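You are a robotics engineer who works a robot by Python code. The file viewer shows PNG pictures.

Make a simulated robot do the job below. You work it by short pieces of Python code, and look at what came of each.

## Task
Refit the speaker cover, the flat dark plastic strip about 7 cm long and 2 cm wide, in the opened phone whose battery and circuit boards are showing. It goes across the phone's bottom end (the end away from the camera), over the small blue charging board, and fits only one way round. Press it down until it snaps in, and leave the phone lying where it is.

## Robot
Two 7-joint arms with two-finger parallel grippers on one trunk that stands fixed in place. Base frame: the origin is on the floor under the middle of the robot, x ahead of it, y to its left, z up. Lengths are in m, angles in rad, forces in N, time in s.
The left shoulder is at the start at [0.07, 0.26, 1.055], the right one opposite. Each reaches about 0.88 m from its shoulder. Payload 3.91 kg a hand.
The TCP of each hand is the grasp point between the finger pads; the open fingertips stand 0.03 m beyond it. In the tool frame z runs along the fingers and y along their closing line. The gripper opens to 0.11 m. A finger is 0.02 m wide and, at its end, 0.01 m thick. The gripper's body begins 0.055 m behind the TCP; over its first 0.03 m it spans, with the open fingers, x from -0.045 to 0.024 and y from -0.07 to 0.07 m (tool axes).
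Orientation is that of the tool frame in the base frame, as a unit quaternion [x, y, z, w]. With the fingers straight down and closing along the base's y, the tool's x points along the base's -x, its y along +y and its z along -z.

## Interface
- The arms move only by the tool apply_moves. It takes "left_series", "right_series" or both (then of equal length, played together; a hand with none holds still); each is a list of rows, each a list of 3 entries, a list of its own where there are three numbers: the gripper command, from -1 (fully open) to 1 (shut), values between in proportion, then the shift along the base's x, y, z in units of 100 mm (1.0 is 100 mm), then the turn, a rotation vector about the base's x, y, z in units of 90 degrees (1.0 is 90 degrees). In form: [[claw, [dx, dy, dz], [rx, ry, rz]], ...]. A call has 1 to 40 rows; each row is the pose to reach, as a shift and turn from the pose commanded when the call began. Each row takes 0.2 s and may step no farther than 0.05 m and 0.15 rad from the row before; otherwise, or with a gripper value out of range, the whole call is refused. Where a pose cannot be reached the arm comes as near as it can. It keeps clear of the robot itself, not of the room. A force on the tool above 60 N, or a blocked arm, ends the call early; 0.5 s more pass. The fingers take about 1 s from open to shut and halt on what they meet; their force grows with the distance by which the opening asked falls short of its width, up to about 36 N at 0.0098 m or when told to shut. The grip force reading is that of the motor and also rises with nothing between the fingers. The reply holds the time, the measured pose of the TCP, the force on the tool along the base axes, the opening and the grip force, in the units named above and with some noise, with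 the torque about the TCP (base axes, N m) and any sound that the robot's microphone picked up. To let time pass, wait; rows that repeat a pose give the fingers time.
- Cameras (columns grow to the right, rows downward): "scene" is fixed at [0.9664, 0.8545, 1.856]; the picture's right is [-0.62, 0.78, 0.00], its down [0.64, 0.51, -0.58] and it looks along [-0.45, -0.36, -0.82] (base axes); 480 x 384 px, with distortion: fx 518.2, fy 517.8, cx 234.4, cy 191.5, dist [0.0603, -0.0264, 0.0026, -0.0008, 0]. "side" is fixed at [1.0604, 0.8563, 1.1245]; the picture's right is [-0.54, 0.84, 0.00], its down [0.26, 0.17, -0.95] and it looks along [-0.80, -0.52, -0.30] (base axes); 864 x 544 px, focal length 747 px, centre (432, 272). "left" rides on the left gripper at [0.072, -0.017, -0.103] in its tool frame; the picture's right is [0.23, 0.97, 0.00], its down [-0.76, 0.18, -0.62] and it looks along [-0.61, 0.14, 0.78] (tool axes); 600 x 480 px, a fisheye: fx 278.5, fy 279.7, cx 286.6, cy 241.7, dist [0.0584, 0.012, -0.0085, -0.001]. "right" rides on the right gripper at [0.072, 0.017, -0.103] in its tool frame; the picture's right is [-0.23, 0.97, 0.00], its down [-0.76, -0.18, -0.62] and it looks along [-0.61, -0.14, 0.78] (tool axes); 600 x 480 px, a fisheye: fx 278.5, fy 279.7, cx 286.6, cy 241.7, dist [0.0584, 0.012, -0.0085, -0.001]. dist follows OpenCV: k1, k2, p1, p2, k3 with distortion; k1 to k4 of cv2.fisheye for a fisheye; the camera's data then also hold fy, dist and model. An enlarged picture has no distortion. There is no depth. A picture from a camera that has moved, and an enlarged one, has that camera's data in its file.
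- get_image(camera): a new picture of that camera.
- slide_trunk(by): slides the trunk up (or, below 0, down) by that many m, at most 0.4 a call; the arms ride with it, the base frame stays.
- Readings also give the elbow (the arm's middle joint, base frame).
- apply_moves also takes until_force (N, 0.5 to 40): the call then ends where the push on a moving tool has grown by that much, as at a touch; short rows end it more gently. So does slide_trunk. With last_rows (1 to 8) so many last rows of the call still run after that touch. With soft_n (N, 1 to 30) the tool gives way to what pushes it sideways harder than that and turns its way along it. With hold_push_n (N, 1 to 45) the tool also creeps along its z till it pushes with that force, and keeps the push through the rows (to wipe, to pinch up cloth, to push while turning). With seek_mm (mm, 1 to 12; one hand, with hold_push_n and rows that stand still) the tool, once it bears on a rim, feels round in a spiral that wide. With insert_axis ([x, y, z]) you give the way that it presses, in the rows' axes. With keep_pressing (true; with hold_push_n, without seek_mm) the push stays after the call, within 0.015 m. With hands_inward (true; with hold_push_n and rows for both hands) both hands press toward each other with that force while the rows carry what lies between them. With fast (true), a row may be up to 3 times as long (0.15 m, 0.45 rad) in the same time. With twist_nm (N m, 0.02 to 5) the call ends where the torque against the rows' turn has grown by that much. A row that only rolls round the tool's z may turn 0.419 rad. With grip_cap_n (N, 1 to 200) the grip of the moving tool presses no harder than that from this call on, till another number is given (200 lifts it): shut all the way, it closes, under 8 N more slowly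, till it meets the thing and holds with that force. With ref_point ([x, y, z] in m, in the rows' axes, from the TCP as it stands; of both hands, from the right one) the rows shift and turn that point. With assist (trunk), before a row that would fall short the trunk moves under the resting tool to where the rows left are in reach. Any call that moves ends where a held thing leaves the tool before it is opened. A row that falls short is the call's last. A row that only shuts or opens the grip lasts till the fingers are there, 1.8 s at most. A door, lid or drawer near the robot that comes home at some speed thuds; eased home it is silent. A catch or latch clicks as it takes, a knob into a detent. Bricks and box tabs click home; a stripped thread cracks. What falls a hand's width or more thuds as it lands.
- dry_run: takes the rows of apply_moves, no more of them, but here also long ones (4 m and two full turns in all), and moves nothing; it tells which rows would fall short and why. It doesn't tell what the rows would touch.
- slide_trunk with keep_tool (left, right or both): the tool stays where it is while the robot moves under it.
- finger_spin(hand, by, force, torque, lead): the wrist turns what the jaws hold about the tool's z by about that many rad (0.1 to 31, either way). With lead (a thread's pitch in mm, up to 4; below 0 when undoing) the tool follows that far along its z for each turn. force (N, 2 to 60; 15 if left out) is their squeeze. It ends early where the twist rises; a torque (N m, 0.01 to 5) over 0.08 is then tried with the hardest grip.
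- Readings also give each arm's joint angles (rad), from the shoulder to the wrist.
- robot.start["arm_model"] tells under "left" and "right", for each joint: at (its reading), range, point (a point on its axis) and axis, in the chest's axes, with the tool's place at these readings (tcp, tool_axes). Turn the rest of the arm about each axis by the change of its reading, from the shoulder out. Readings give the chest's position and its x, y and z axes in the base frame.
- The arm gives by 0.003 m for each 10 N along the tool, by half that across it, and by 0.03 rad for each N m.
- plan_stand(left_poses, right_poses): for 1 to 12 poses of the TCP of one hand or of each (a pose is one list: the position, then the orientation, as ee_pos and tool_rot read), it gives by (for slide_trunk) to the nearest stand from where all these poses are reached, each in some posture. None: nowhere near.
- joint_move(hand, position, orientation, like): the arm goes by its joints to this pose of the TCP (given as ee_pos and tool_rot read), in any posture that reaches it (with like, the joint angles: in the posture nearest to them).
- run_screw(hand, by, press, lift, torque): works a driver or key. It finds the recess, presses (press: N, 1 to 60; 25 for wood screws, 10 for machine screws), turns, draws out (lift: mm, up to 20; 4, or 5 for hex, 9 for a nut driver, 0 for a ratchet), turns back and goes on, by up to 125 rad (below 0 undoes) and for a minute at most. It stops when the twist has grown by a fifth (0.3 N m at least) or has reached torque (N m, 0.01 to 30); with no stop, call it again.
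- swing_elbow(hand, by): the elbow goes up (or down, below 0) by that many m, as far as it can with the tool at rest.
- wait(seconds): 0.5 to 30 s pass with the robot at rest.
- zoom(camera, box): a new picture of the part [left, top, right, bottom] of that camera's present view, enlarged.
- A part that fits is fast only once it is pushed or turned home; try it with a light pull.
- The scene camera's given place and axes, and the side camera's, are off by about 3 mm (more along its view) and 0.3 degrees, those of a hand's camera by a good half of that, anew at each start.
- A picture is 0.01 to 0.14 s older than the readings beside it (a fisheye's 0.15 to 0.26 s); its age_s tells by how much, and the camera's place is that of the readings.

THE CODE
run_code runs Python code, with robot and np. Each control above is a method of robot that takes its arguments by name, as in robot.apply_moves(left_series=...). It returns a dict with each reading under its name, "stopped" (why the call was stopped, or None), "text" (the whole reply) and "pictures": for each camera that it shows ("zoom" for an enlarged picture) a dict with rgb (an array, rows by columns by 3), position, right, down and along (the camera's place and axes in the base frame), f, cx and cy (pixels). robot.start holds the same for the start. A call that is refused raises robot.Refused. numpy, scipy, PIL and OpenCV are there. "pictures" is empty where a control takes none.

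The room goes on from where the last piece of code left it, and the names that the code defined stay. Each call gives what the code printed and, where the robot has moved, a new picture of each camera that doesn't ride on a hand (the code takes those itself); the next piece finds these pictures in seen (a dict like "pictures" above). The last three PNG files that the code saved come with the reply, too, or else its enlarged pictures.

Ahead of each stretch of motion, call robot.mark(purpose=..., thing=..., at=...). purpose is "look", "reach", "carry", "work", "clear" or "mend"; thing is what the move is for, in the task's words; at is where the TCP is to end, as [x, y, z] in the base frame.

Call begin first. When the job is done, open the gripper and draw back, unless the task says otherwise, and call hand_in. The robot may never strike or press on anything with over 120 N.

Request:
begin()

```text
The code runs in /workdir/runs/start0.
time_s: 0.0
left_ee_pos: [0.3433, 0.4195, 0.9467]
left_tool_rot: [0.0, 1.0, -0.001, 0.0]
left_wrist_force: [-0.5, -0.5, 0.0]
left_moment: [0.0, 0.01, 0.0]
left_width: 0.11
left_finger_force: 0.2
left_joint angles: [-0.175, 2.346, 0.171, 2.361, -0.941, 0.464, 2.655]
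left_elbow: [0.1479, 0.5244, 1.3155]
right_ee_pos: [0.5175, 0.0315, 1.0049]
right_tool_rot: [0.0, 1.0, 0.0, 0.0]
right_wrist_force: [0.5, 0.6, 0.5]
right_moment: [-0.02, 0.02, 0.03]
right_width: 0.1101
right_finger_force: 0.2
right_joint angles: [2.407, -0.202, -2.257, 1.414, -0.789, 0.93, -3.007]
right_elbow: [0.3297, -0.1625, 1.3148]
trunk travel left (down, up): [-0.565, 0.375]
chest position: [0.0004, 0.0003, 1.0553]
chest axes: [[1.0, 0.0, -0.0001], [0.0, 1.0, -0.0002], [0.0001, 0.0002, 1.0]]
at 0 s; pictures: scene, side
```

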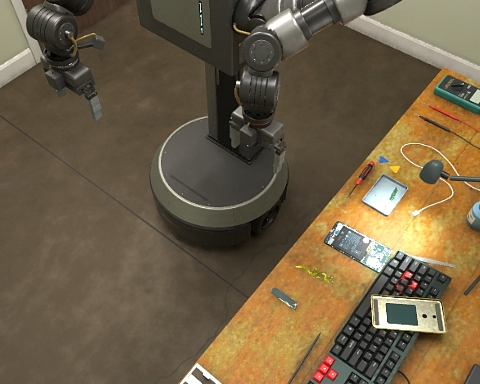

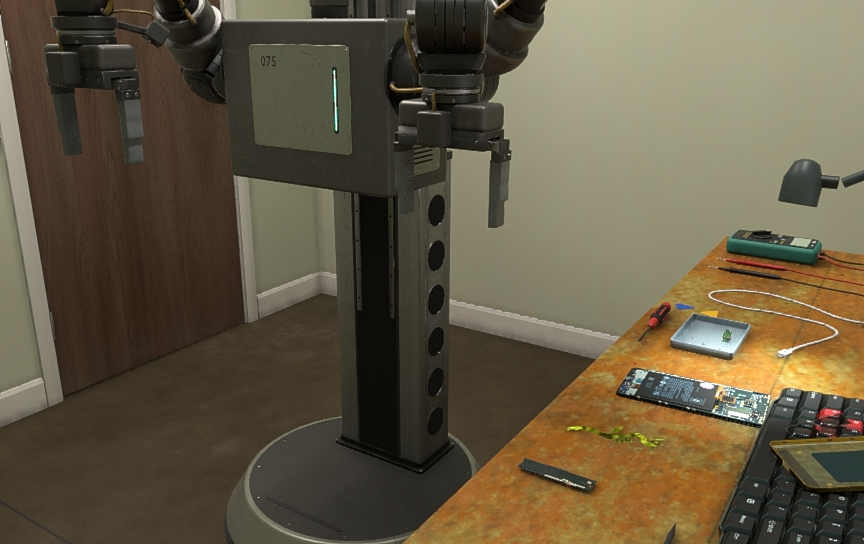

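```python
from PIL import Image
print(robot.start.keys())
print(robot.start['arm_model'])
for k,v in robot.start['pictures'].items():
    print(k,{a:b for a,b in v.items() if a!='rgb'})
Z={}
def zoom(cam,box,name=None):
    r=robot.zoom(camera=cam,box=box); p=r['pictures']['zoom']
    if name:
        Image.fromarray(p['rgb']).save(name+'.png'); Z[name]=p
    return p
p=zoom('side',[600,340,790,450],'s_phone'); print({a:b for a,b in p.items() if a!='rgb'},p['rgb'].shape)
zoom('side',[505,440,615,510],'s_cover')
zoom('scene',[315,210,405,282],'c_phone')
```

```text
dict_keys(['stopped', 'text', 'time_s', 'left_ee_pos', 'left_tool_rot', 'left_wrist_force', 'left_moment', 'left_width', 'left_finger_force', 'left_joint angles', 'left_elbow', 'right_ee_pos', 'right_tool_rot', 'right_wrist_force', 'right_moment', 'right_width', 'right_finger_force', 'right_joint angles', 'right_elbow', 'trunk travel left (down, up)', 'chest position', 'chest axes', 'pictures', 'arm_model'])
{'left': {'at': [-0.17471, 2.3466, 0.17052, 2.36143, -0.94021, 0.46478, 2.65534], 'range': [[-1.15192, 2.96706], [-0.40143, 2.56563], [-2.56563, 2.56563], [0.03491, 2.51327], [-1.46608, 1.46608], [-2.00713, 2.00713], [-3.00197, 3.00197]], 'point': [[0.0699, 0.1875, 0.0001], [0.0699, 0.2599, 0.0001], [0.0837, 0.3409, 0.0784], [0.1466, 0.5263, 0.2595], [0.3129, 0.4021, 0.1512], [0.3437, 0.4183, 0.0819], [0.3437, 0.4183, 0.0269]], 'axis': [[0.0, -1.0, -0.0002], [0.9848, 0.0, -0.1737], [-0.1216, -0.7138, -0.6898], [0.0449, 0.6902, -0.7222], [-0.7903, -0.4176, -0.4483], [-0.467, 0.8842, -0.0003], [-0.0003, 0.0002, 1.0]], 'slides': [False, False, False, False, False, False, False], 'tcp': [0.3437, 0.4183, -0.1081], 'tool_axes': [[-1.0, 0.0002, -0.0003], [0.0003, 1.0, -0.0002], [0.0003, -0.0002, -1.0]]}, 'right':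 {'at': [2.40698, -0.20263, -2.25758, 1.41407, -0.78924, 0.93096, -3.0065], 'range': [[-1.15192, 2.96706], [-0.40143, 2.56563], [-2.56563, 2.56563], [0.03491, 2.51327], [-1.46608, 1.46608], [-2.00713, 2.00713], [-3.00197, 3.00197]], 'point': [[0.0699, -0.188, 0.0], [0.0699, -0.2604, 0.0], [0.1444, -0.2376, 0.0826], [0.3296, -0.1608, 0.2584], [0.4557, 0.0226, 0.1858], [0.5174, 0.031, 0.1395], [0.5174, 0.031, 0.0845]], 'axis': [[0.0, -1.0, -0.0002], [0.7422, 0.0002, -0.6702], [0.6565, 0.201, 0.727], [-0.6594, 0.621, 0.4237], [0.5913, 0.0803, 0.8025], [-0.1349, 0.9909, 0.0003], [0.0004, 0.0003, -1.0]], 'slides': [False, False, False, False, False, False, False], 'tcp': [0.5174, 0.0311, -0.0505], 'tool_axes': [[-1.0, -0.0002, -0.0004], [-0.0002, 1.0, 0.0003], [0.0004, 0.0003, -1.0]]}}
scene {'position': array([0.9664, 0.8545, 1.856 ]), 'right': array([-0.6237,  0.7817,  0.    ]), 'down': array([ 0.6389,  0.5098, -0.576 ]), 'along': array([-0.4503, -0.3593, -0.8174]), 'f': 518.2, 'cx': 234.4, 'cy': 191.5, 'fy': 517.8, 'dist': array([ 0.0603, -0.0264,  0.0026, -0.0008,  0.    ]), 'model': 'radial', 'age_s': 0.079}
right {'position': array([0.4465, 0.0481, 1.1095]), 'right': array([ 0.2281,  0.9736, -0.    ]), 'down': array([ 0.7613, -0.1784,  0.6233]), 'along': array([ 0.6069, -0.1423, -0.7819]), 'f': 278.5, 'cx': 286.6, 'cy': 241.7, 'fy': 279.7, 'dist': array([ 0.0584,  0.012 , -0.0085, -0.001 ]), 'model': 'fisheye', 'age_s': 0.193}
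left {'position': array([0.2726, 0.4023, 1.0514]), 'right': array([-2.269e-01,  9.739e-01, -2.000e-04]), 'down': array([0.7615, 0.1774, 0.6234]), 'along': array([ 0.6071,  0.1413, -0.7819]), 'f': 278.5, 'cx': 286.6, 'cy': 241.7, 'fy': 279.7, 'dist': array([ 0.0584,  0.012 , -0.0085, -0.001 ]), 'model': 'fisheye', 'age_s': 0.152}
side {'position': array([1.0604, 0.8563, 1.1245]), 'right': array([-0.5424,  0.8401,  0.    ]), 'down': array([ 0.2555,  0.165 , -0.9526]), 'along': array([-0.8003, -0.5167, -0.3042]), 'f': 747.3, 'cx': 432.0, 'cy': 272.0, 'age_s': 0.127}
{'position': array([1.0604, 0.8563, 1.1245]), 'right': array([-0.5424,  0.8401,  0.    ]), 'down': array([ 0.2555,  0.165 , -0.9526]), 'along': array([-0.8003, -0.5167, -0.3042]), 'f': 3398.3, 'cx': -764.0, 'cy': -287.3, 'age_s': 0.127} (544, 864, 3)
at 0 s; pictures: s_phone.png, s_cover.png, c_phone.png
```

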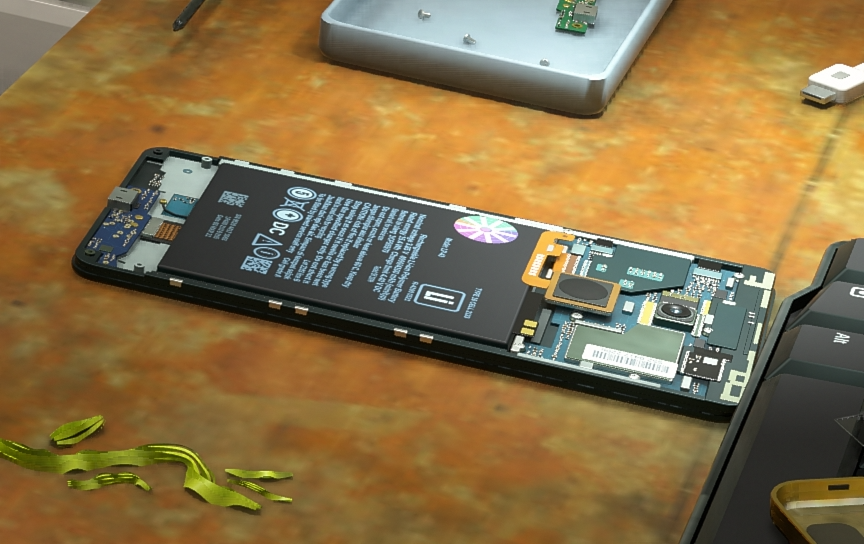

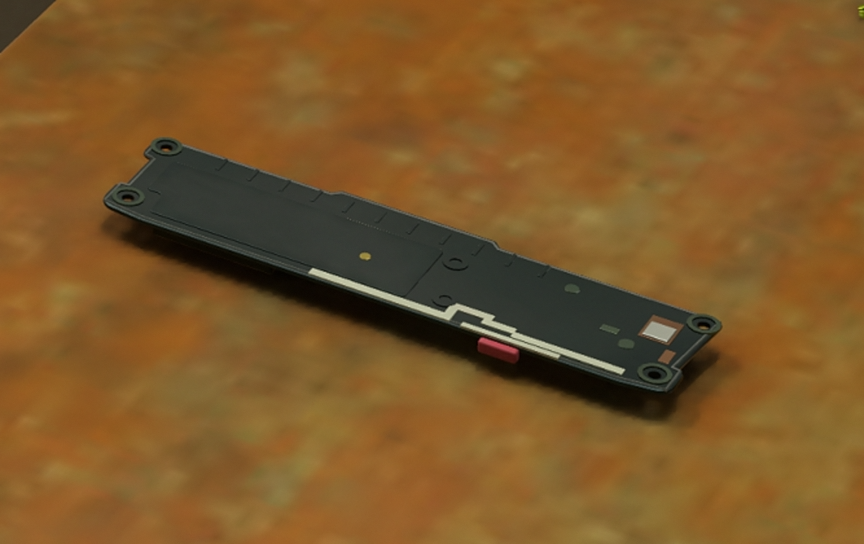

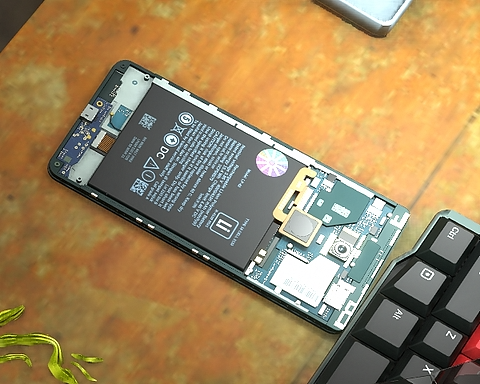

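```python
def up(name,s=2):
    im=Image.fromarray(Z[name]['rgb']); im=im.resize((im.width*s,im.height*s),Image.LANCZOS); im.save(name+'.png')
zoom('side',[610,360,670,402],'s_end')
zoom('scene',[262,281,307,317],'c_cover'); up('c_cover')
zoom('scene',[316,217,361,253],'c_end'); up('c_end')
```

```text
at 0 s; pictures: s_end.png, c_cover.png, c_end.png
```

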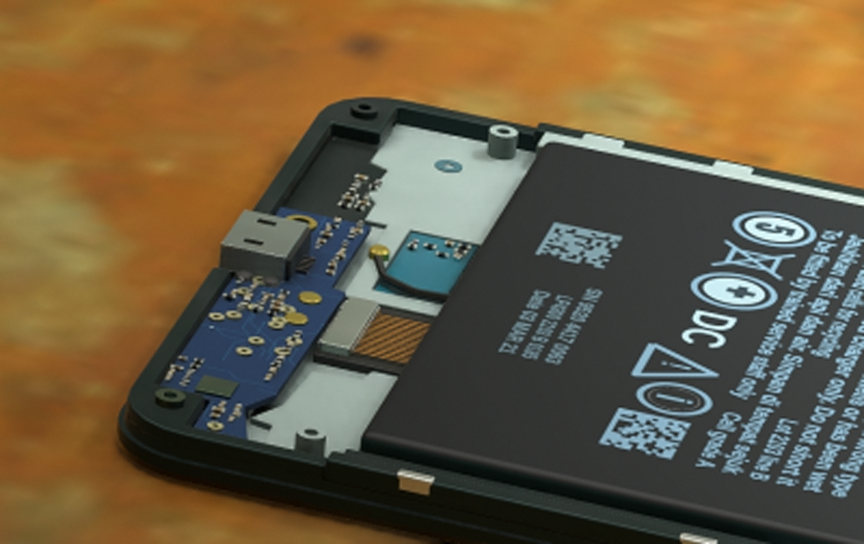

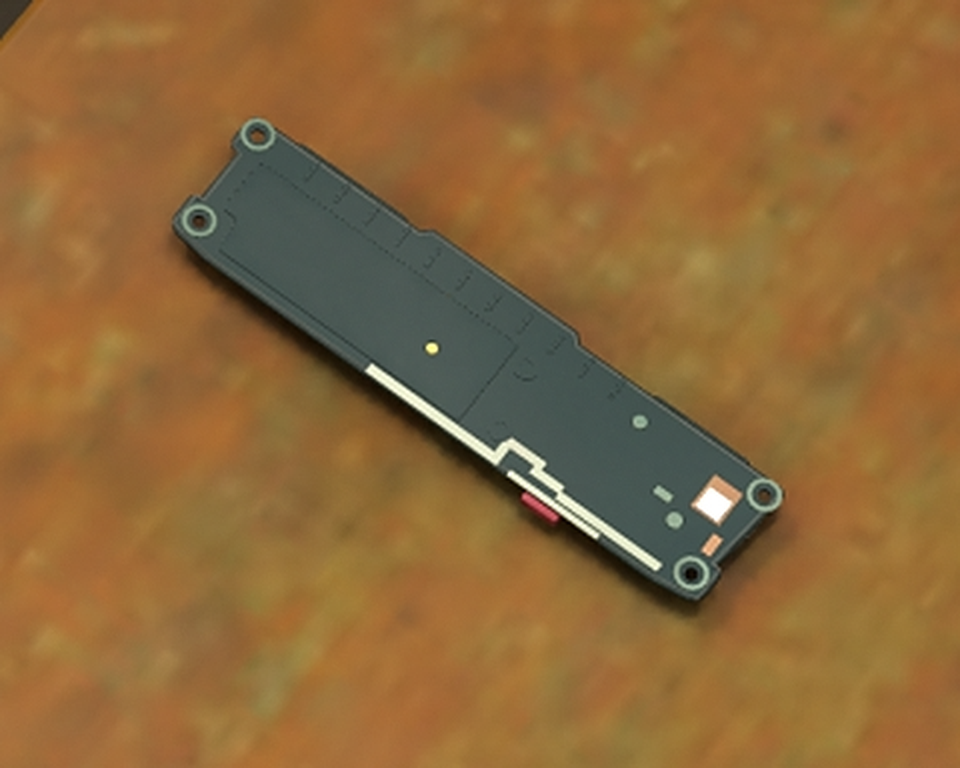

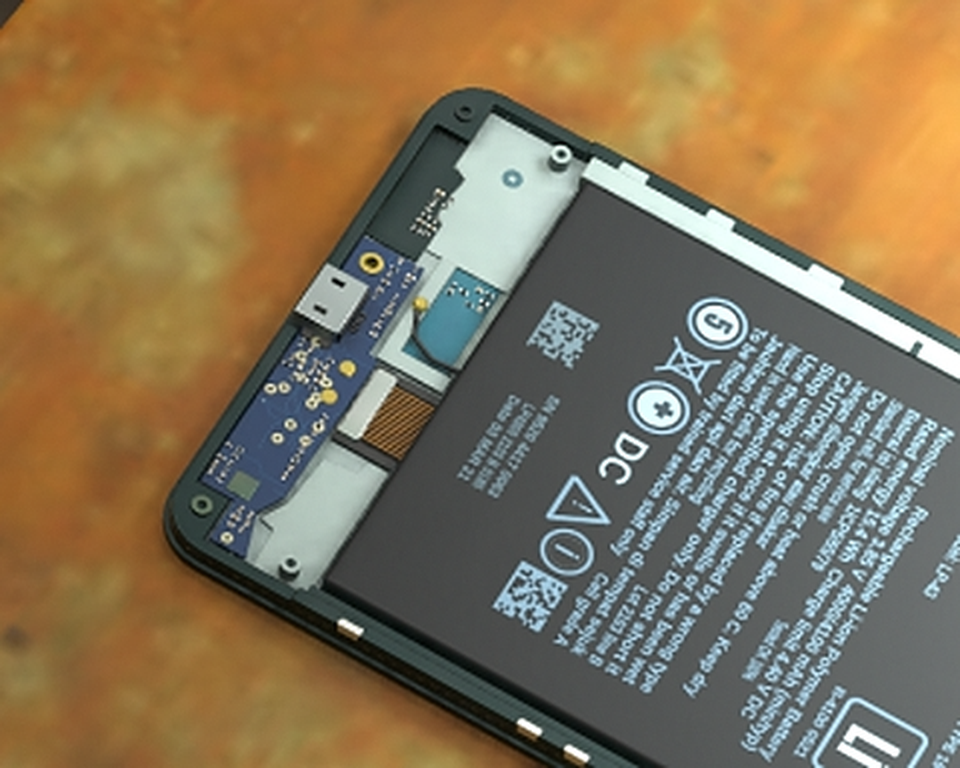

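```python
np.set_printoptions(precision=4,suppress=True,linewidth=150)
def ray(p,u,v):
    d=p['along']+p['right']*(u-p['cx'])/p['f']+p['down']*(v-p['cy'])/p.get('fy',p['f'])
    return np.array(p['position']),d/np.linalg.norm(d)
def tri(rs):
    A=np.zeros((3,3));b=np.zeros(3)
    for o,d in rs:
        M=np.eye(3)-np.outer(d,d);A+=M;b+=M@o
    x=np.linalg.solve(A,b)
    return x,[np.linalg.norm((np.eye(3)-np.outer(d,d))@(x-o)) for o,d in rs]
def onz(p,u,v,z):
    o,d=ray(p,u,v); return o+d*(z-o[2])/d[2]
def proj(p,X):
    d=np.array(X)-p['position']; z=d@p['along']
    return np.array([p['cx']+p['f']*(d@p['right'])/z,p['cy']+p.get('fy',p['f'])*(d@p['down'])/z])
cs={'A':((165,146),(257,134)),'B':((127,196),(198,220)),'C':((654,373),(691,573)),'D':((703,324),(764,495)),'gold':((365,256),(432,348)),'red':((498,346),(540,507))}
C={}
for k,(s,c) in cs.items():
    C[k],e=tri([ray(Z['s_cover'],*s),ray(Z['c_cover'],c[0]/2,c[1]/2)]);print(k,C[k],np.array(e))
ps={'P1':((363,108),(463,113)),'P2':((502,133),(561,154)),'P3':((170,397),(201,504)),'P4':((311,433),(290,565)),'usb':((262,232),(330,296))}
P={}
for k,(s,c) in ps.items():
    P[k],e=tri([ray(Z['s_end'],*s),ray(Z['c_end'],c[0]/2,c[1]/2)]);print(k,P[k],np.array(e))
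n=np.linalg.norm
print('AD',n(C['A']-C['D']),'BC',n(C['B']-C['C']),'AB',n(C['A']-C['B']),'CD',n(C['C']-C['D']))
print('P1P3',n(P['P1']-P['P3']),'P2P4',n(P['P2']-P['P4']),'P1P2',n(P['P1']-P['P2']),'P3P4',n(P['P3']-P['P4']))
Image.fromarray(robot.start['pictures']['left']['rgb']).save('l.png')
zoom('side',[500,140,864,544],'s_bench')
zoom('scene',[240,120,480,384],'c_bench'); up('c_bench')
```

```text
A [0.5146 0.6074 0.757 ] [0.0021 0.0021]
B [0.5266 0.6084 0.757 ] [0.0021 0.0021]
C [0.5261 0.6722 0.7563] [0.0021 0.0021]
D [0.5141 0.6732 0.7562] [0.0021 0.0021]
gold [0.5227 0.6364 0.7567] [0.0021 0.0021]
red [0.5298 0.6555 0.7558] [0.0021 0.0021]
P1 [0.275  0.6285 0.758 ] [0.002 0.002]
P2 [0.2724 0.6403 0.7575] [0.002 0.002]
P3 [0.338  0.6331 0.7575] [0.002 0.002]
P4 [0.3385 0.6453 0.7578] [0.002 0.002]
usb [0.3063 0.63   0.759 ] [0.002 0.002]
AD 0.06574068981480258 BC 0.06374381247165457 AB 0.012022993446546792 CD 0.012035919436014236
P1P3 0.06311229185090271 P2P4 0.06634035758911462 P1P2 0.012044079940446841 P3P4 0.012230361839666864
at 0 s; pictures: l.png, s_bench.png, c_bench.png
```

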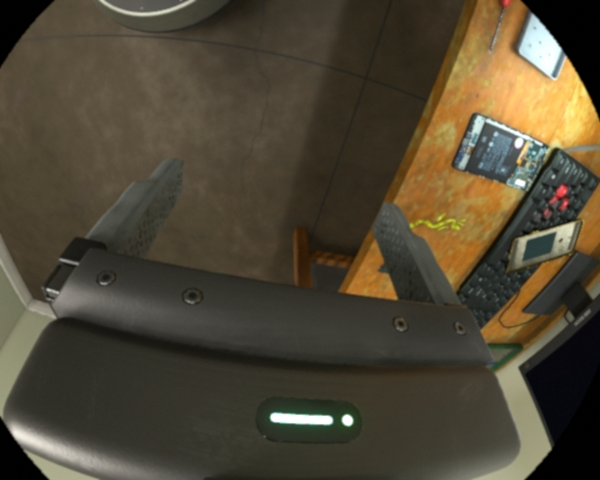

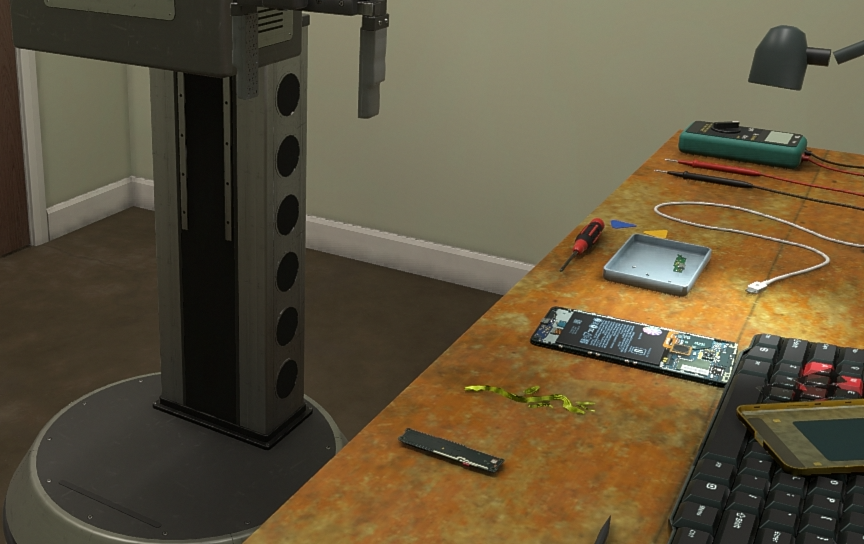

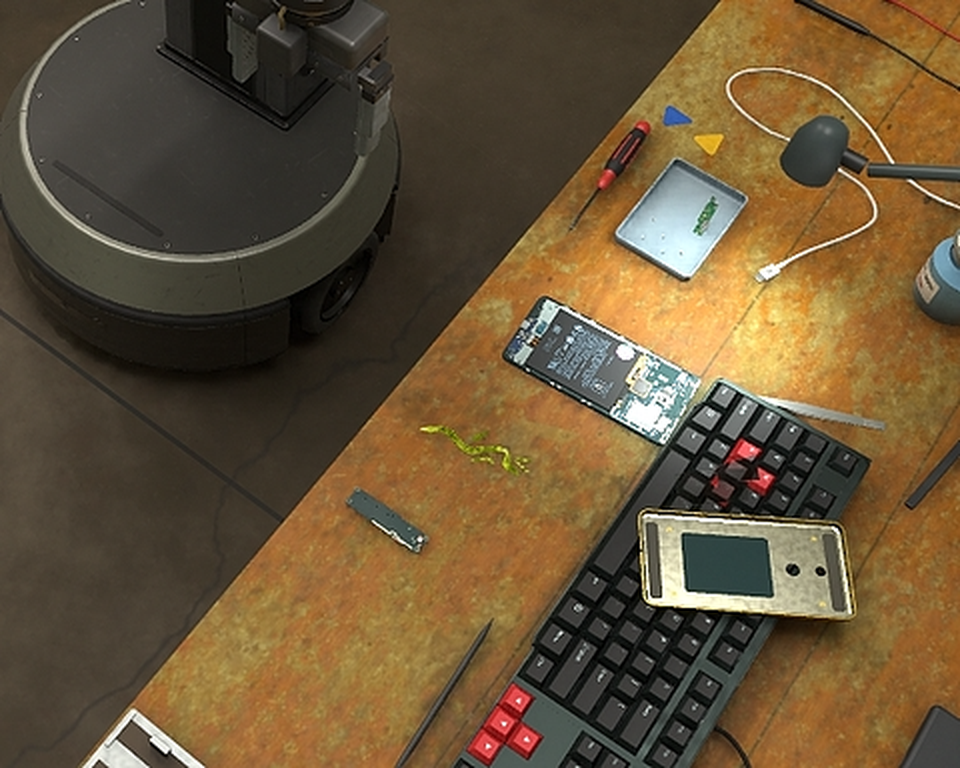

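```python
def enh(p,box,s,name,g=0.55):
    im=p['rgb'][box[1]:box[3],box[0]:box[2]].astype(float)/255
    im=(np.clip(im,0,1)**g*255).astype(np.uint8)
    im=Image.fromarray(im); im.resize((im.width*s,im.height*s),Image.BICUBIC).save(name+'.png')
enh(Z['s_cover'],[80,120,400,320],3,'e1')
enh(Z['s_cover'],[430,240,750,440],3,'e2')
zoom('left',[440,100,520,180],'l_end')
sp=robot.start['pictures']
print('lamp',tri([ray(Z['s_bench'],778,60),ray(Z['c_bench'],814/2,152/2)]))
print('lamp arm',tri([ray(Z['s_bench'],835,57),ray(Z['c_bench'],870/2,170/2)]))
print('kbd corner',tri([ray(Z['s_bench'],755,338),ray(Z['c_bench'],720/2,382/2)]))
print('table spot',tri([ray(Z['s_end'],362,45),ray(Z['c_end'],505/2,22/2)]))
print('driver tip',tri([ray(Z['s_bench'],560,271),ray(Z['c_bench'],571/2,229/2)]))
from scipy.spatial.transform import Rotation as R
R0=R.from_quat([0,1,0,0])
def q(yaw): return list((R.from_euler('z',yaw,degrees=True)*R0).as_quat())
p0=np.array(robot.start['left_ee_pos'])
for yg in (0.45,90.45,-89.55,180.45):
    rows=[[0,list((np.array(p)-p0)*10),[0,0,y/90]] for p,y in [([0.520,0.640,0.85],yg),([0.520,0.640,0.783],yg),([0.520,0.640,0.83],yg),([0.306,0.637,0.83],yg-86.2),([0.306,0.637,0.787],yg-86.2)]]
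    try: print(yg,robot.dry_run(left_series=rows)['text'])
    except Exception as e: print(yg,e)
```

```text
lamp (array([0.1755, 0.7594, 0.9691]), [np.float64(0.0016566713115810055), np.float64(0.0016566713115809515)])
lamp arm (array([0.1702, 0.7989, 0.9747]), [np.float64(0.001841663379901983), np.float64(0.0018416633799019214)])
kbd corner (array([0.2557, 0.7834, 0.7629]), [np.float64(0.0030720112331579113), np.float64(0.0030720112331579165)])
table spot (array([0.2613, 0.6248, 0.7577]), [np.float64(0.0028159164464794696), np.float64(0.002815916446479398)])
driver tip (array([0.1999, 0.6087, 0.7601]), [np.float64(0.0027073153852303316), np.float64(0.0027073153852306656)])
0.45 every row is in reach
90.45 left hand would fall short: row 1, 2, 3 (row 1: joint 5, 7 at its end (1 is at the shoulder); short by 0.062 m and 0.332 rad; another posture of the arm reaches the last pose; with assist the robot looks for a place from which the rows are in reach)
-89.55 every row is in reach
180.45 left hand would fall short: row 1, 2, 3, 4, 5 (row 1: joint 5, 7 at its end (1 is at the shoulder); short by 0.246 m and 2.601 rad; another posture of the arm reaches the last pose; with assist the robot looks for a place from which the rows are in reach)
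at 0 s; pictures: scene, side, e1.png, e2.png, l_end.png
```

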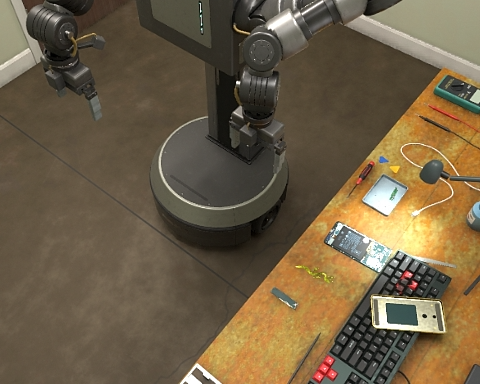

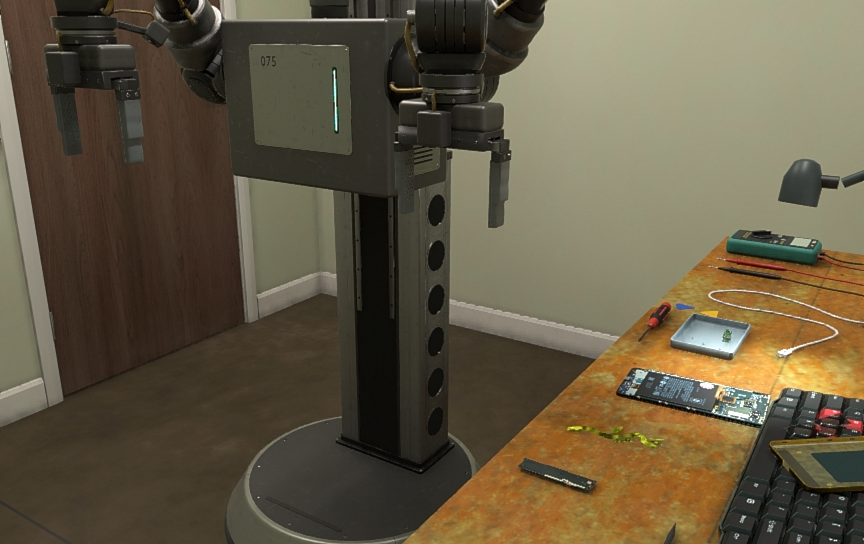

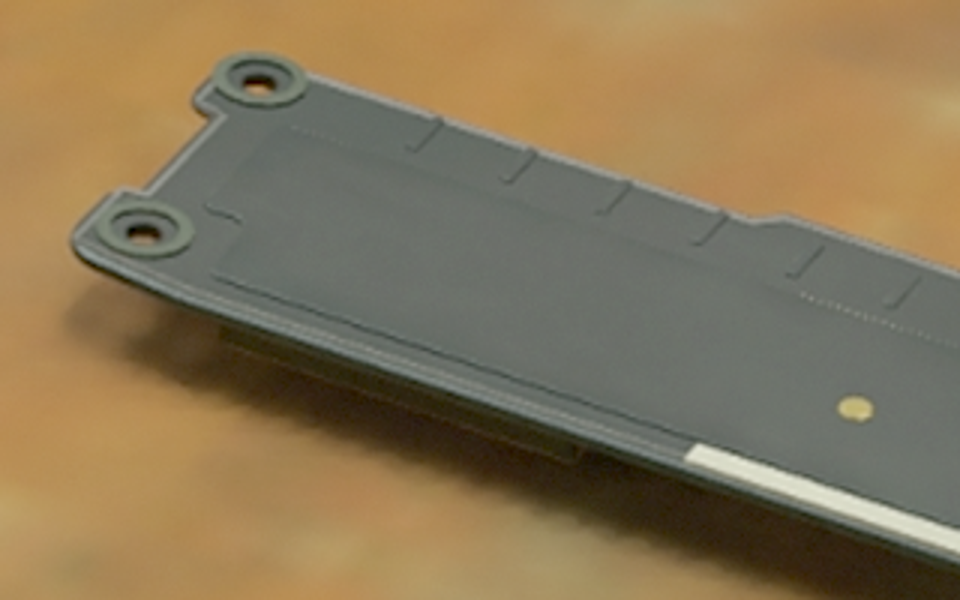

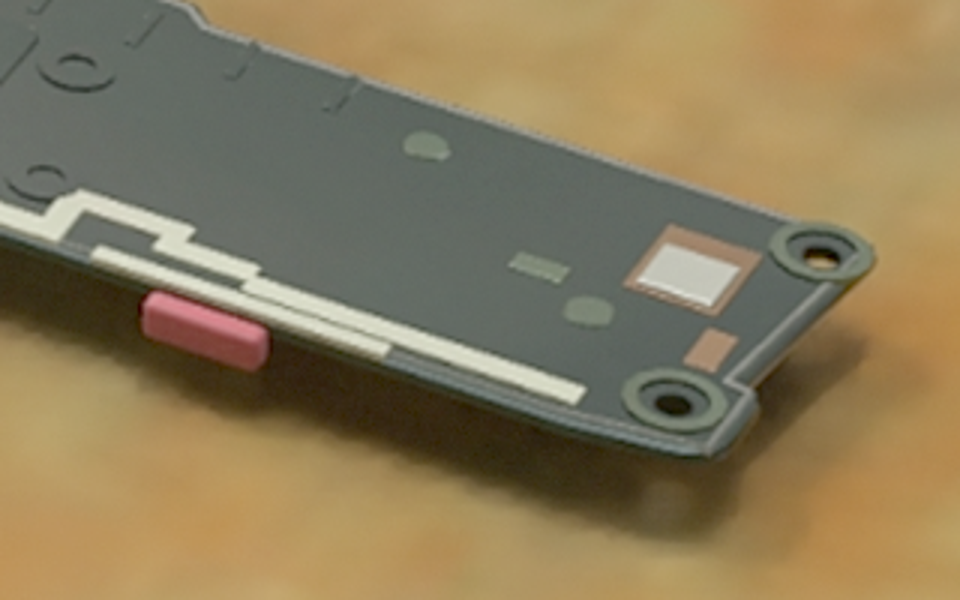

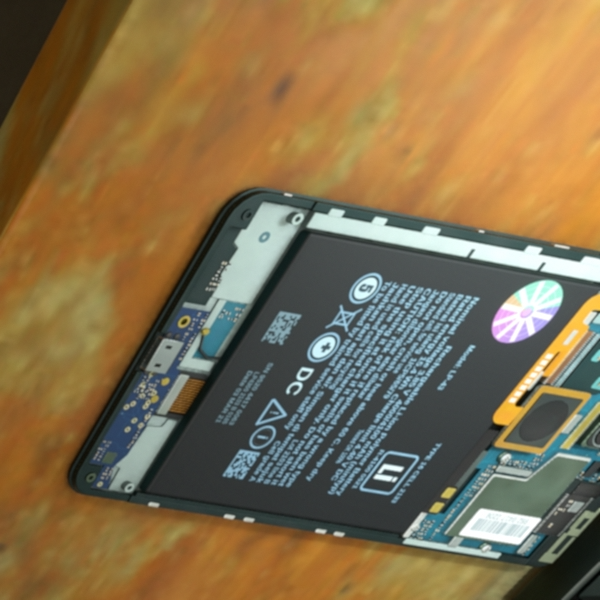

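```python
zoom('side',[385,160,529,251],'s_fing')
zoom('left',[110,140,210,240],'l_f1')
zoom('left',[345,185,445,285],'l_f2')
for k in ['l_f1','l_f2','l_end']: print({a:b for a,b in Z[k].items() if a!='rgb'})
for k,uv in {'P1':(247,214),'P2':(297,218),'P3':(90,478),'P4':(129,487)}.items():
    s,c=ps[k]
    print(k,tri([ray(Z['l_end'],*uv),ray(Z['s_end'],*s)]),tri([ray(Z['l_end'],*uv),ray(Z['c_end'],c[0]/2,c[1]/2)]))
```

```text
{'position': array([0.2726, 0.4023, 1.0514]), 'right': array([-0.2269,  0.9739, -0.0002]), 'down': array([0.7615, 0.1774, 0.6234]), 'along': array([ 0.6071,  0.1413, -0.7819]), 'f': 1296.3, 'cx': 964.1, 'cy': 580.4, 'age_s': 0.152}
{'position': array([0.2726, 0.4023, 1.0514]), 'right': array([-0.2269,  0.9739, -0.0002]), 'down': array([0.7615, 0.1774, 0.6234]), 'along': array([ 0.6071,  0.1413, -0.7819]), 'f': 1428.7, 'cx': -303.4, 'cy': 338.4, 'age_s': 0.152}
{'position': array([0.2726, 0.4023, 1.0514]), 'right': array([-0.2269,  0.9739, -0.0002]), 'down': array([0.7615, 0.1774, 0.6234]), 'along': array([ 0.6071,  0.1413, -0.7819]), 'f': 1118.2, 'cx': -682.1, 'cy': 823.9, 'age_s': 0.152}
P1 (array([0.2735, 0.6261, 0.7571]), [np.float64(8.728752634993803e-05), np.float64(8.728752634987945e-05)]) (array([0.2728, 0.6293, 0.754 ]), [np.float64(0.00081425599168866), np.float64(0.0008142559916888652)])
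P2 (array([0.2716, 0.6381, 0.7571]), [np.float64(0.0001844777140933636), np.float64(0.00018447771409320208)]) (array([0.2708, 0.6412, 0.7543]), [np.float64(0.0008920096709707289), np.float64(0.0008920096709707593)])
P3 (array([0.3375, 0.6311, 0.7572]), [np.float64(0.0002148853907404404), np.float64(0.0002148853907401227)]) (array([0.3371, 0.6339, 0.7552]), [np.float64(0.0011340725118527076), np.float64(0.0011340725118526738)])
P4 (array([0.3373, 0.643 , 0.7571]), [np.float64(0.00022603602655655057), np.float64(0.0002260360265565535)]) (array([0.3371, 0.6461, 0.7547]), [np.float64(0.0009696643093505744), np.float64(0.0009696643093504328)])
at 0 s; pictures: s_fing.png, l_f1.png, l_f2.png
```

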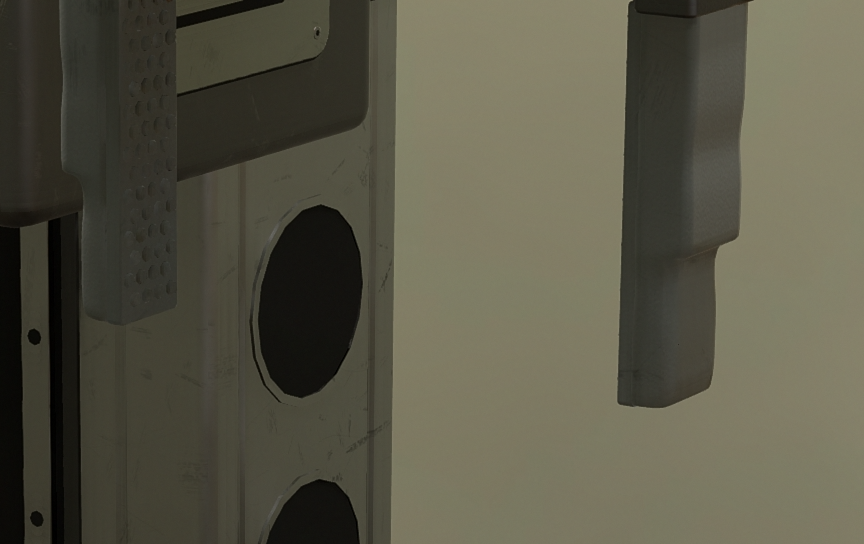

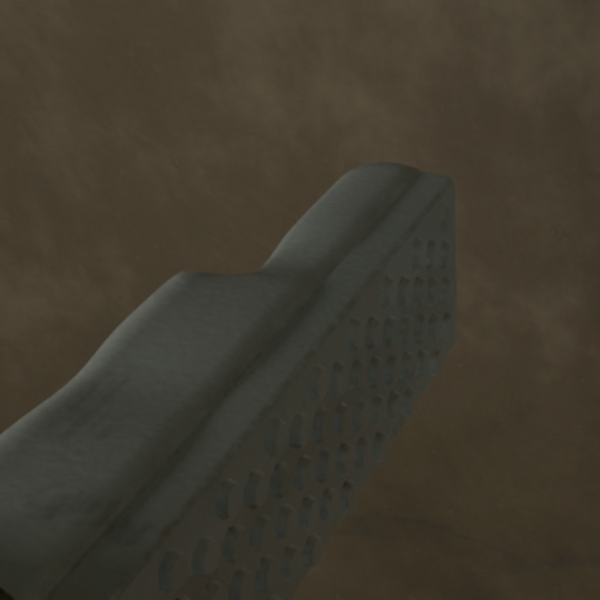

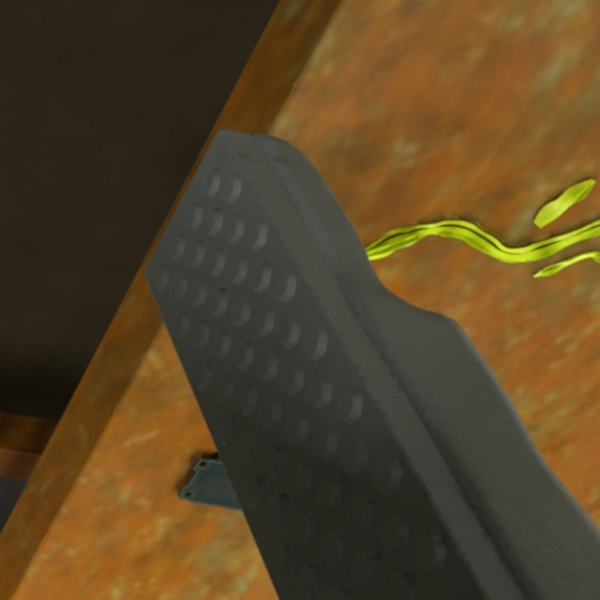

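```python
def pose(r): return np.array(r['left_ee_pos']),R.from_quat(r['left_tool_rot'])
t0,Rt0=pose(robot.start)
for nm,uv,y in [('l_f1',(455,178),-.055),('l_f1',(457,340),-.055),('l_f2',(220,129),.055),('l_f2',(146,272),.055)]:
    o,d=ray(Z[nm],*uv); o=Rt0.inv().apply(o-t0); d=Rt0.inv().apply(d); print(nm,o,o+d*(y-o[1])/d[1])
cmd={'p':p0.copy(),'R':R0,'g':-1.0}
def gw(w): return 1-2*w/0.11
def rows_to(wps,step=0.03,astep=0.11,ease=True):
    # wps: list of (pos,Rot,grip); smooth path through them
    from scipy.interpolate import PchipInterpolator
    X=[np.r_[0,0,0,0,0,0,cmd['g']]]
    for p,Rr,g in wps: X.append(np.r_[np.array(p)-cmd['p'],(Rr*cmd['R'].inv()).as_rotvec(),g])
    X=np.array(X); d=np.diff(X,axis=0)
    L=np.maximum(np.maximum(n(d[:,:3],axis=1)/step,n(d[:,3:6],axis=1)/astep),1e-3); s=np.r_[0,np.cumsum(L)]
    N=max(1,int(np.ceil(s[-1]*(1.25 if ease else 1))))
    u=np.arange(1,N+1)/N
    if ease: u=0.5*u+0.5*(0.5-0.5*np.cos(np.pi*u))
    Y=PchipInterpolator(s,X)(u*s[-1])
    return [[float(np.clip(y[6],-1,1)),[float(a) for a in y[:3]*10],[float(a) for a in y[3:6]/(np.pi/2)]] for y in Y]
def show(r):
    t,Rr=pose(r)
    print('t',r['time_s'],'stop',r['stopped'],'pos',t,'rot',np.degrees((Rr*R0.inv()).as_euler('xyz')),'F',r['left_wrist_force'],'M',r['left_moment'],'w',r['left_width'],'gf',r['left_finger_force'])
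    for l in r['text'].split('\n'):
        if not l.startswith(('left_','right_','chest','time_s','trunk')): print('   ',l)
def go(wps,step=0.03,astep=0.11,ease=True,**kw):
    global last
    rows=rows_to(wps,step,astep,ease)
    last=robot.apply_moves(left_series=rows,**kw)
    cmd.update(p=np.array(wps[-1][0],float),R=wps[-1][1],g=wps[-1][2]); show(last); return last
def Ry(y): return R.from_euler('z',y,degrees=True)*R0
robot.mark(purpose='reach',thing='speaker cover',at=[0.520,0.639,0.783])
go([([0.47,0.585,0.875],Ry(0.45),gw(0.095)),([0.520,0.639,0.815],Ry(0.45),gw(0.086))])
H1=last
im=robot.get_image(camera='left'); print(im.keys()); Image.fromarray(im['pictures']['left']['rgb']).save('l.png')
zoom('left',[205,85,375,255],'h1')
zoom('side',[470,380,650,520],'s_h1')
```

```text
l_f1 [ 0.0707 -0.0174 -0.1047] [ 0.012 -0.055  0.02 ]
l_f1 [ 0.0707 -0.0174 -0.1047] [-0.0063 -0.055   0.02  ]
l_f2 [ 0.0707 -0.0174 -0.1047] [0.0077 0.055  0.0287]
l_f2 [ 0.0707 -0.0174 -0.1047] [-0.0114  0.055   0.0283]
t 3.4 stop None pos [0.5202 0.6397 0.8148] rot [-0.344  -0.1139  0.2295] F [0.2, 0.5, -0.3] M [0.0, 0.0, 0.02] w 0.0862 gf 0.0
    left joints allow a turn about the tool's z of: [5.411, -1.222]
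dict_keys(['stopped', 'text', 'taken', 'pictures'])
at 3 s; pictures: scene, side, l.png, h1.png, s_h1.png
```

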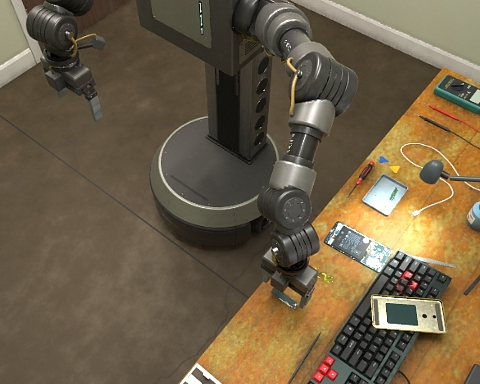

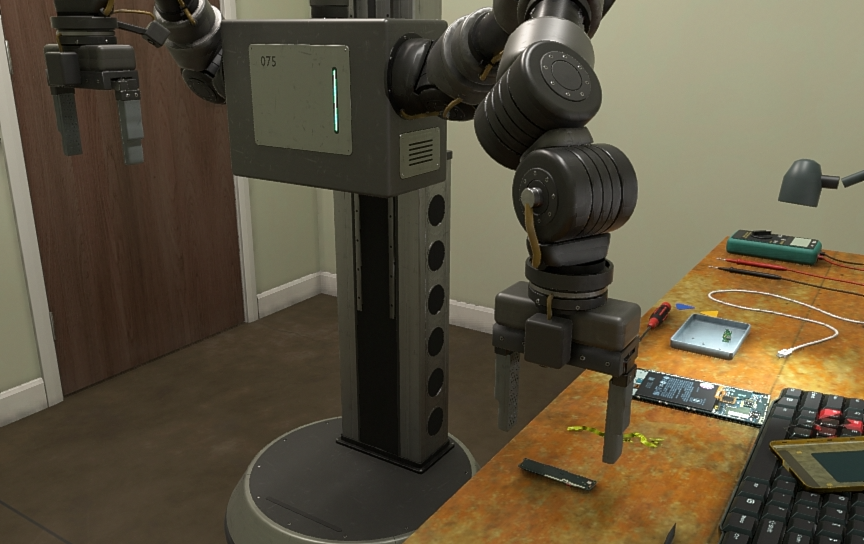

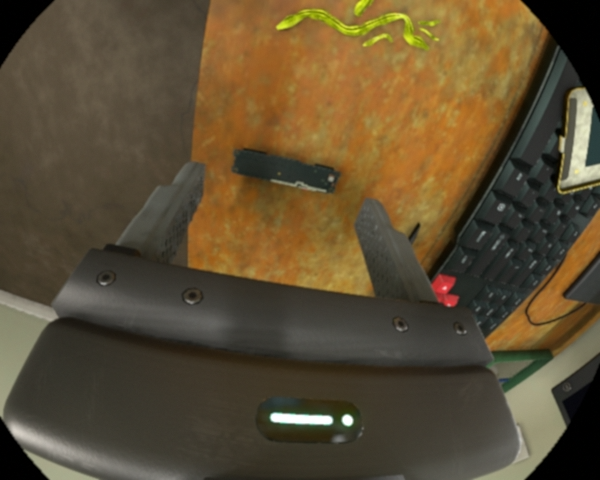

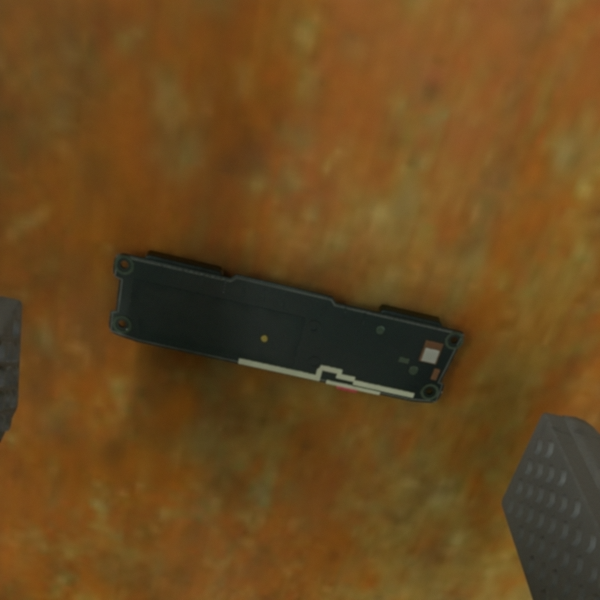

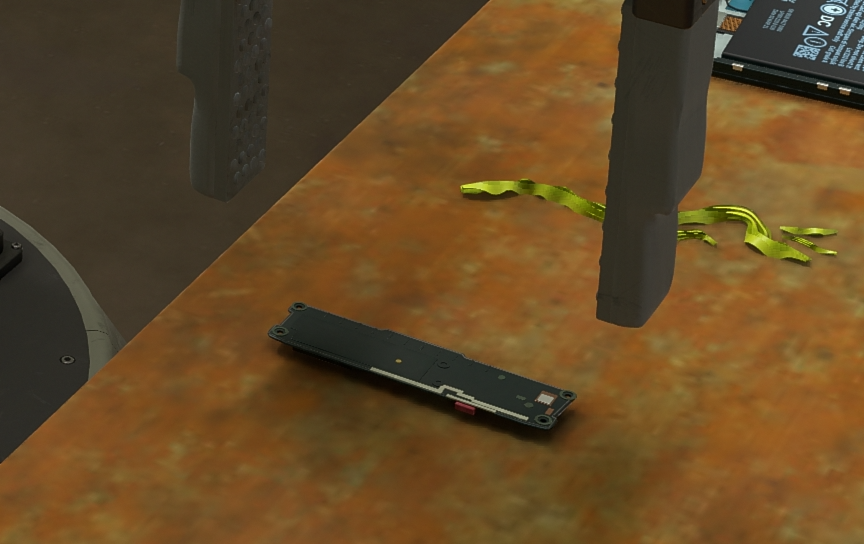

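```python
def zz(cam,box,name,g=0.6,s=1):
    p=zoom(cam,box,name); h,w=p['rgb'].shape[:2]; enh(p,[0,0,w,h],s,name,g); return p
zz('left',[175,135,265,225],'h1a',s=2)
zz('left',[300,150,390,240],'h1b',s=2)
zz('scene',[255,265,325,321],'c_h1',s=2)
print(Z['h1a']['position'],Z['h1b']['position'],Z['h1']['position'],Z['h1a']['along'],Z['h1b']['along'])
```

```text
[0.4473 0.6234 0.9174] [0.4473 0.6234 0.9174] [0.4473 0.6234 0.9174] [ 0.6078  0.1437 -0.781 ] [ 0.6078  0.1437 -0.781 ]
at 3 s; pictures: h1a.png, h1b.png, c_h1.png
```

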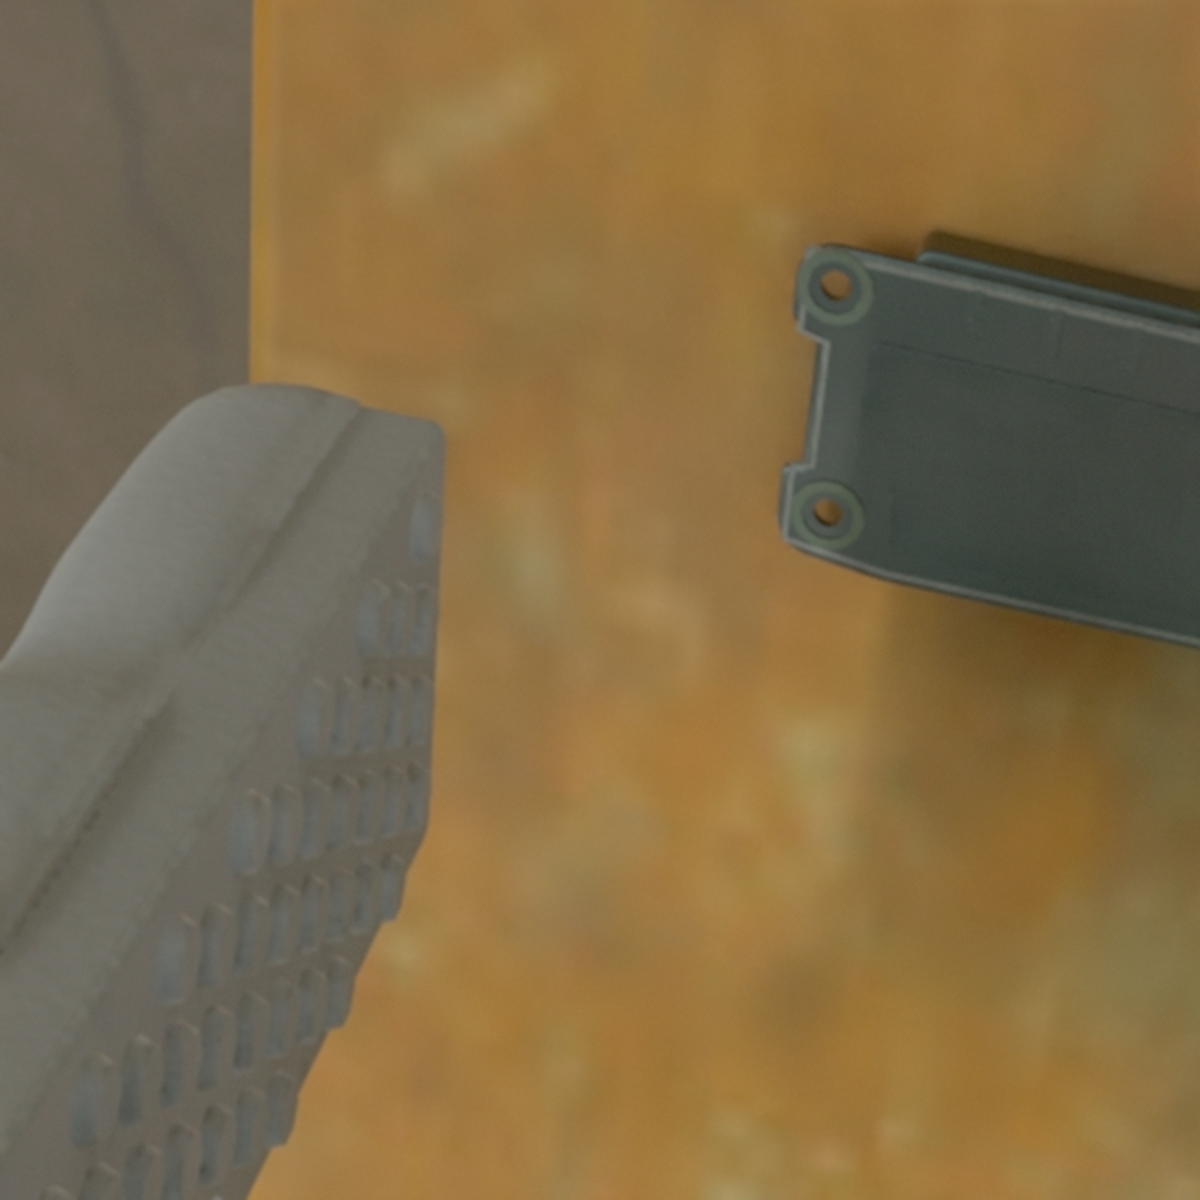

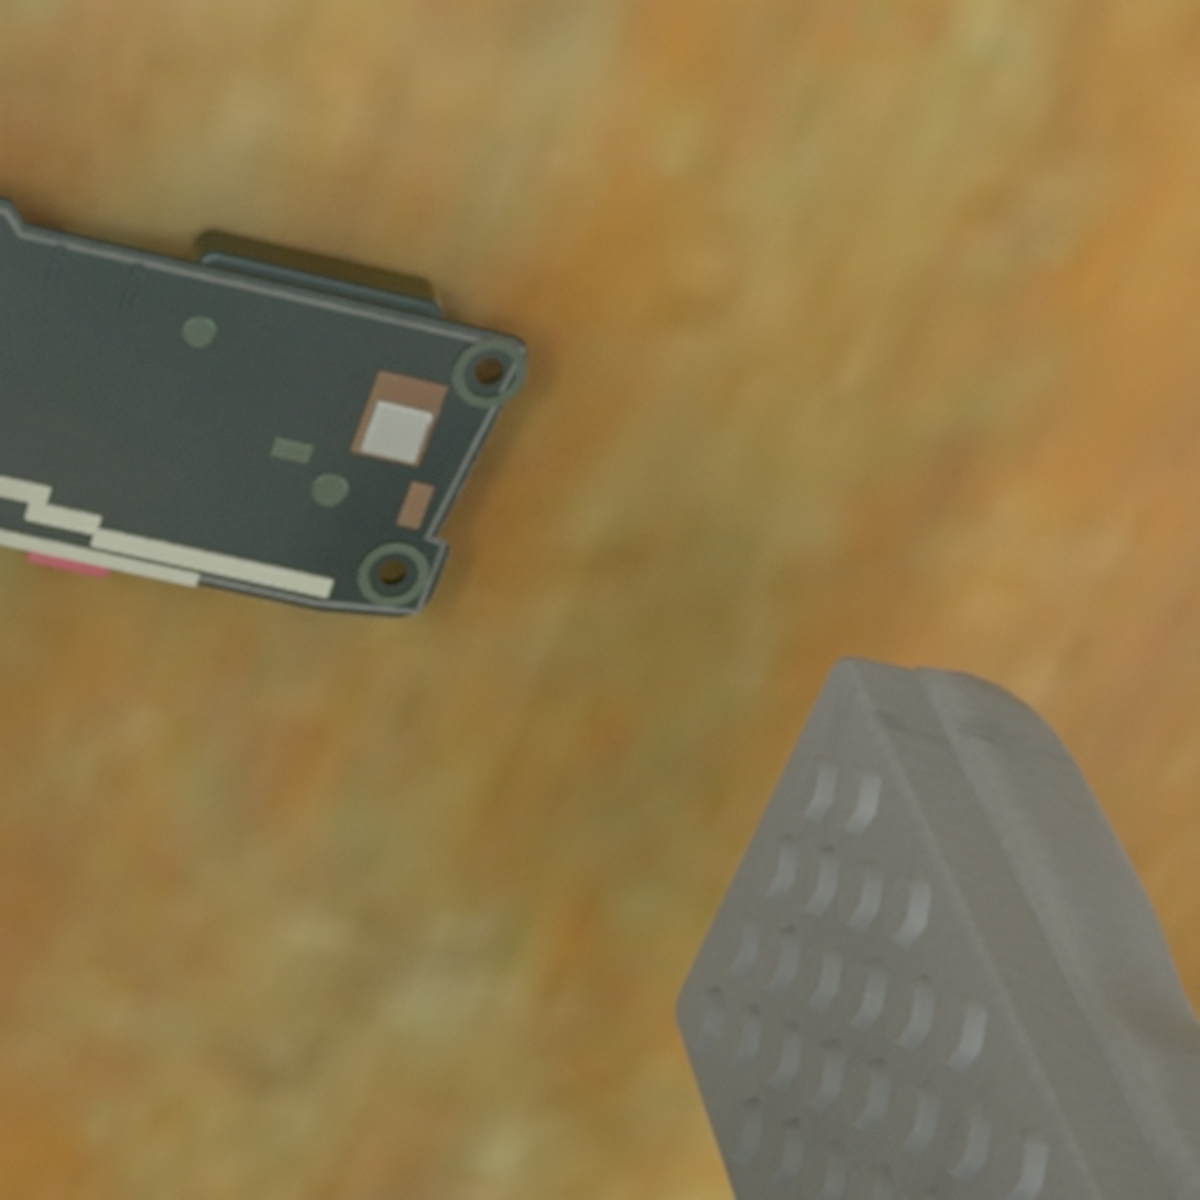

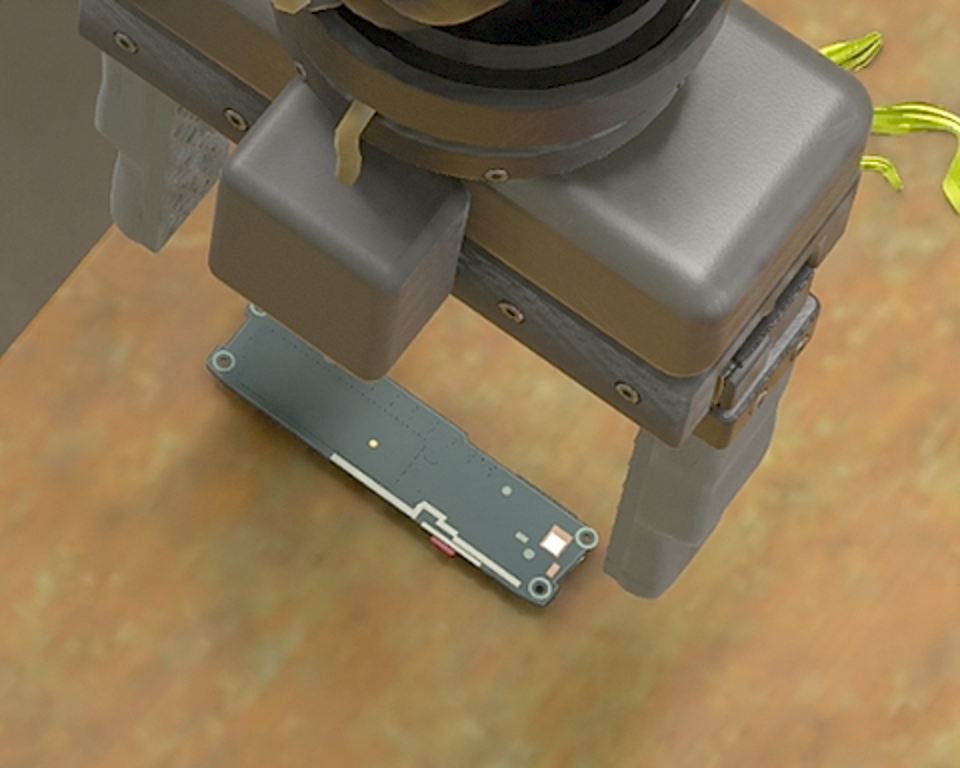

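```python
zz('side',[475,405,595,480],'s_h1a')
zz('side',[540,430,660,505],'s_h1b')
```

```text
at 3 s; pictures: s_h1a.png, s_h1b.png
```

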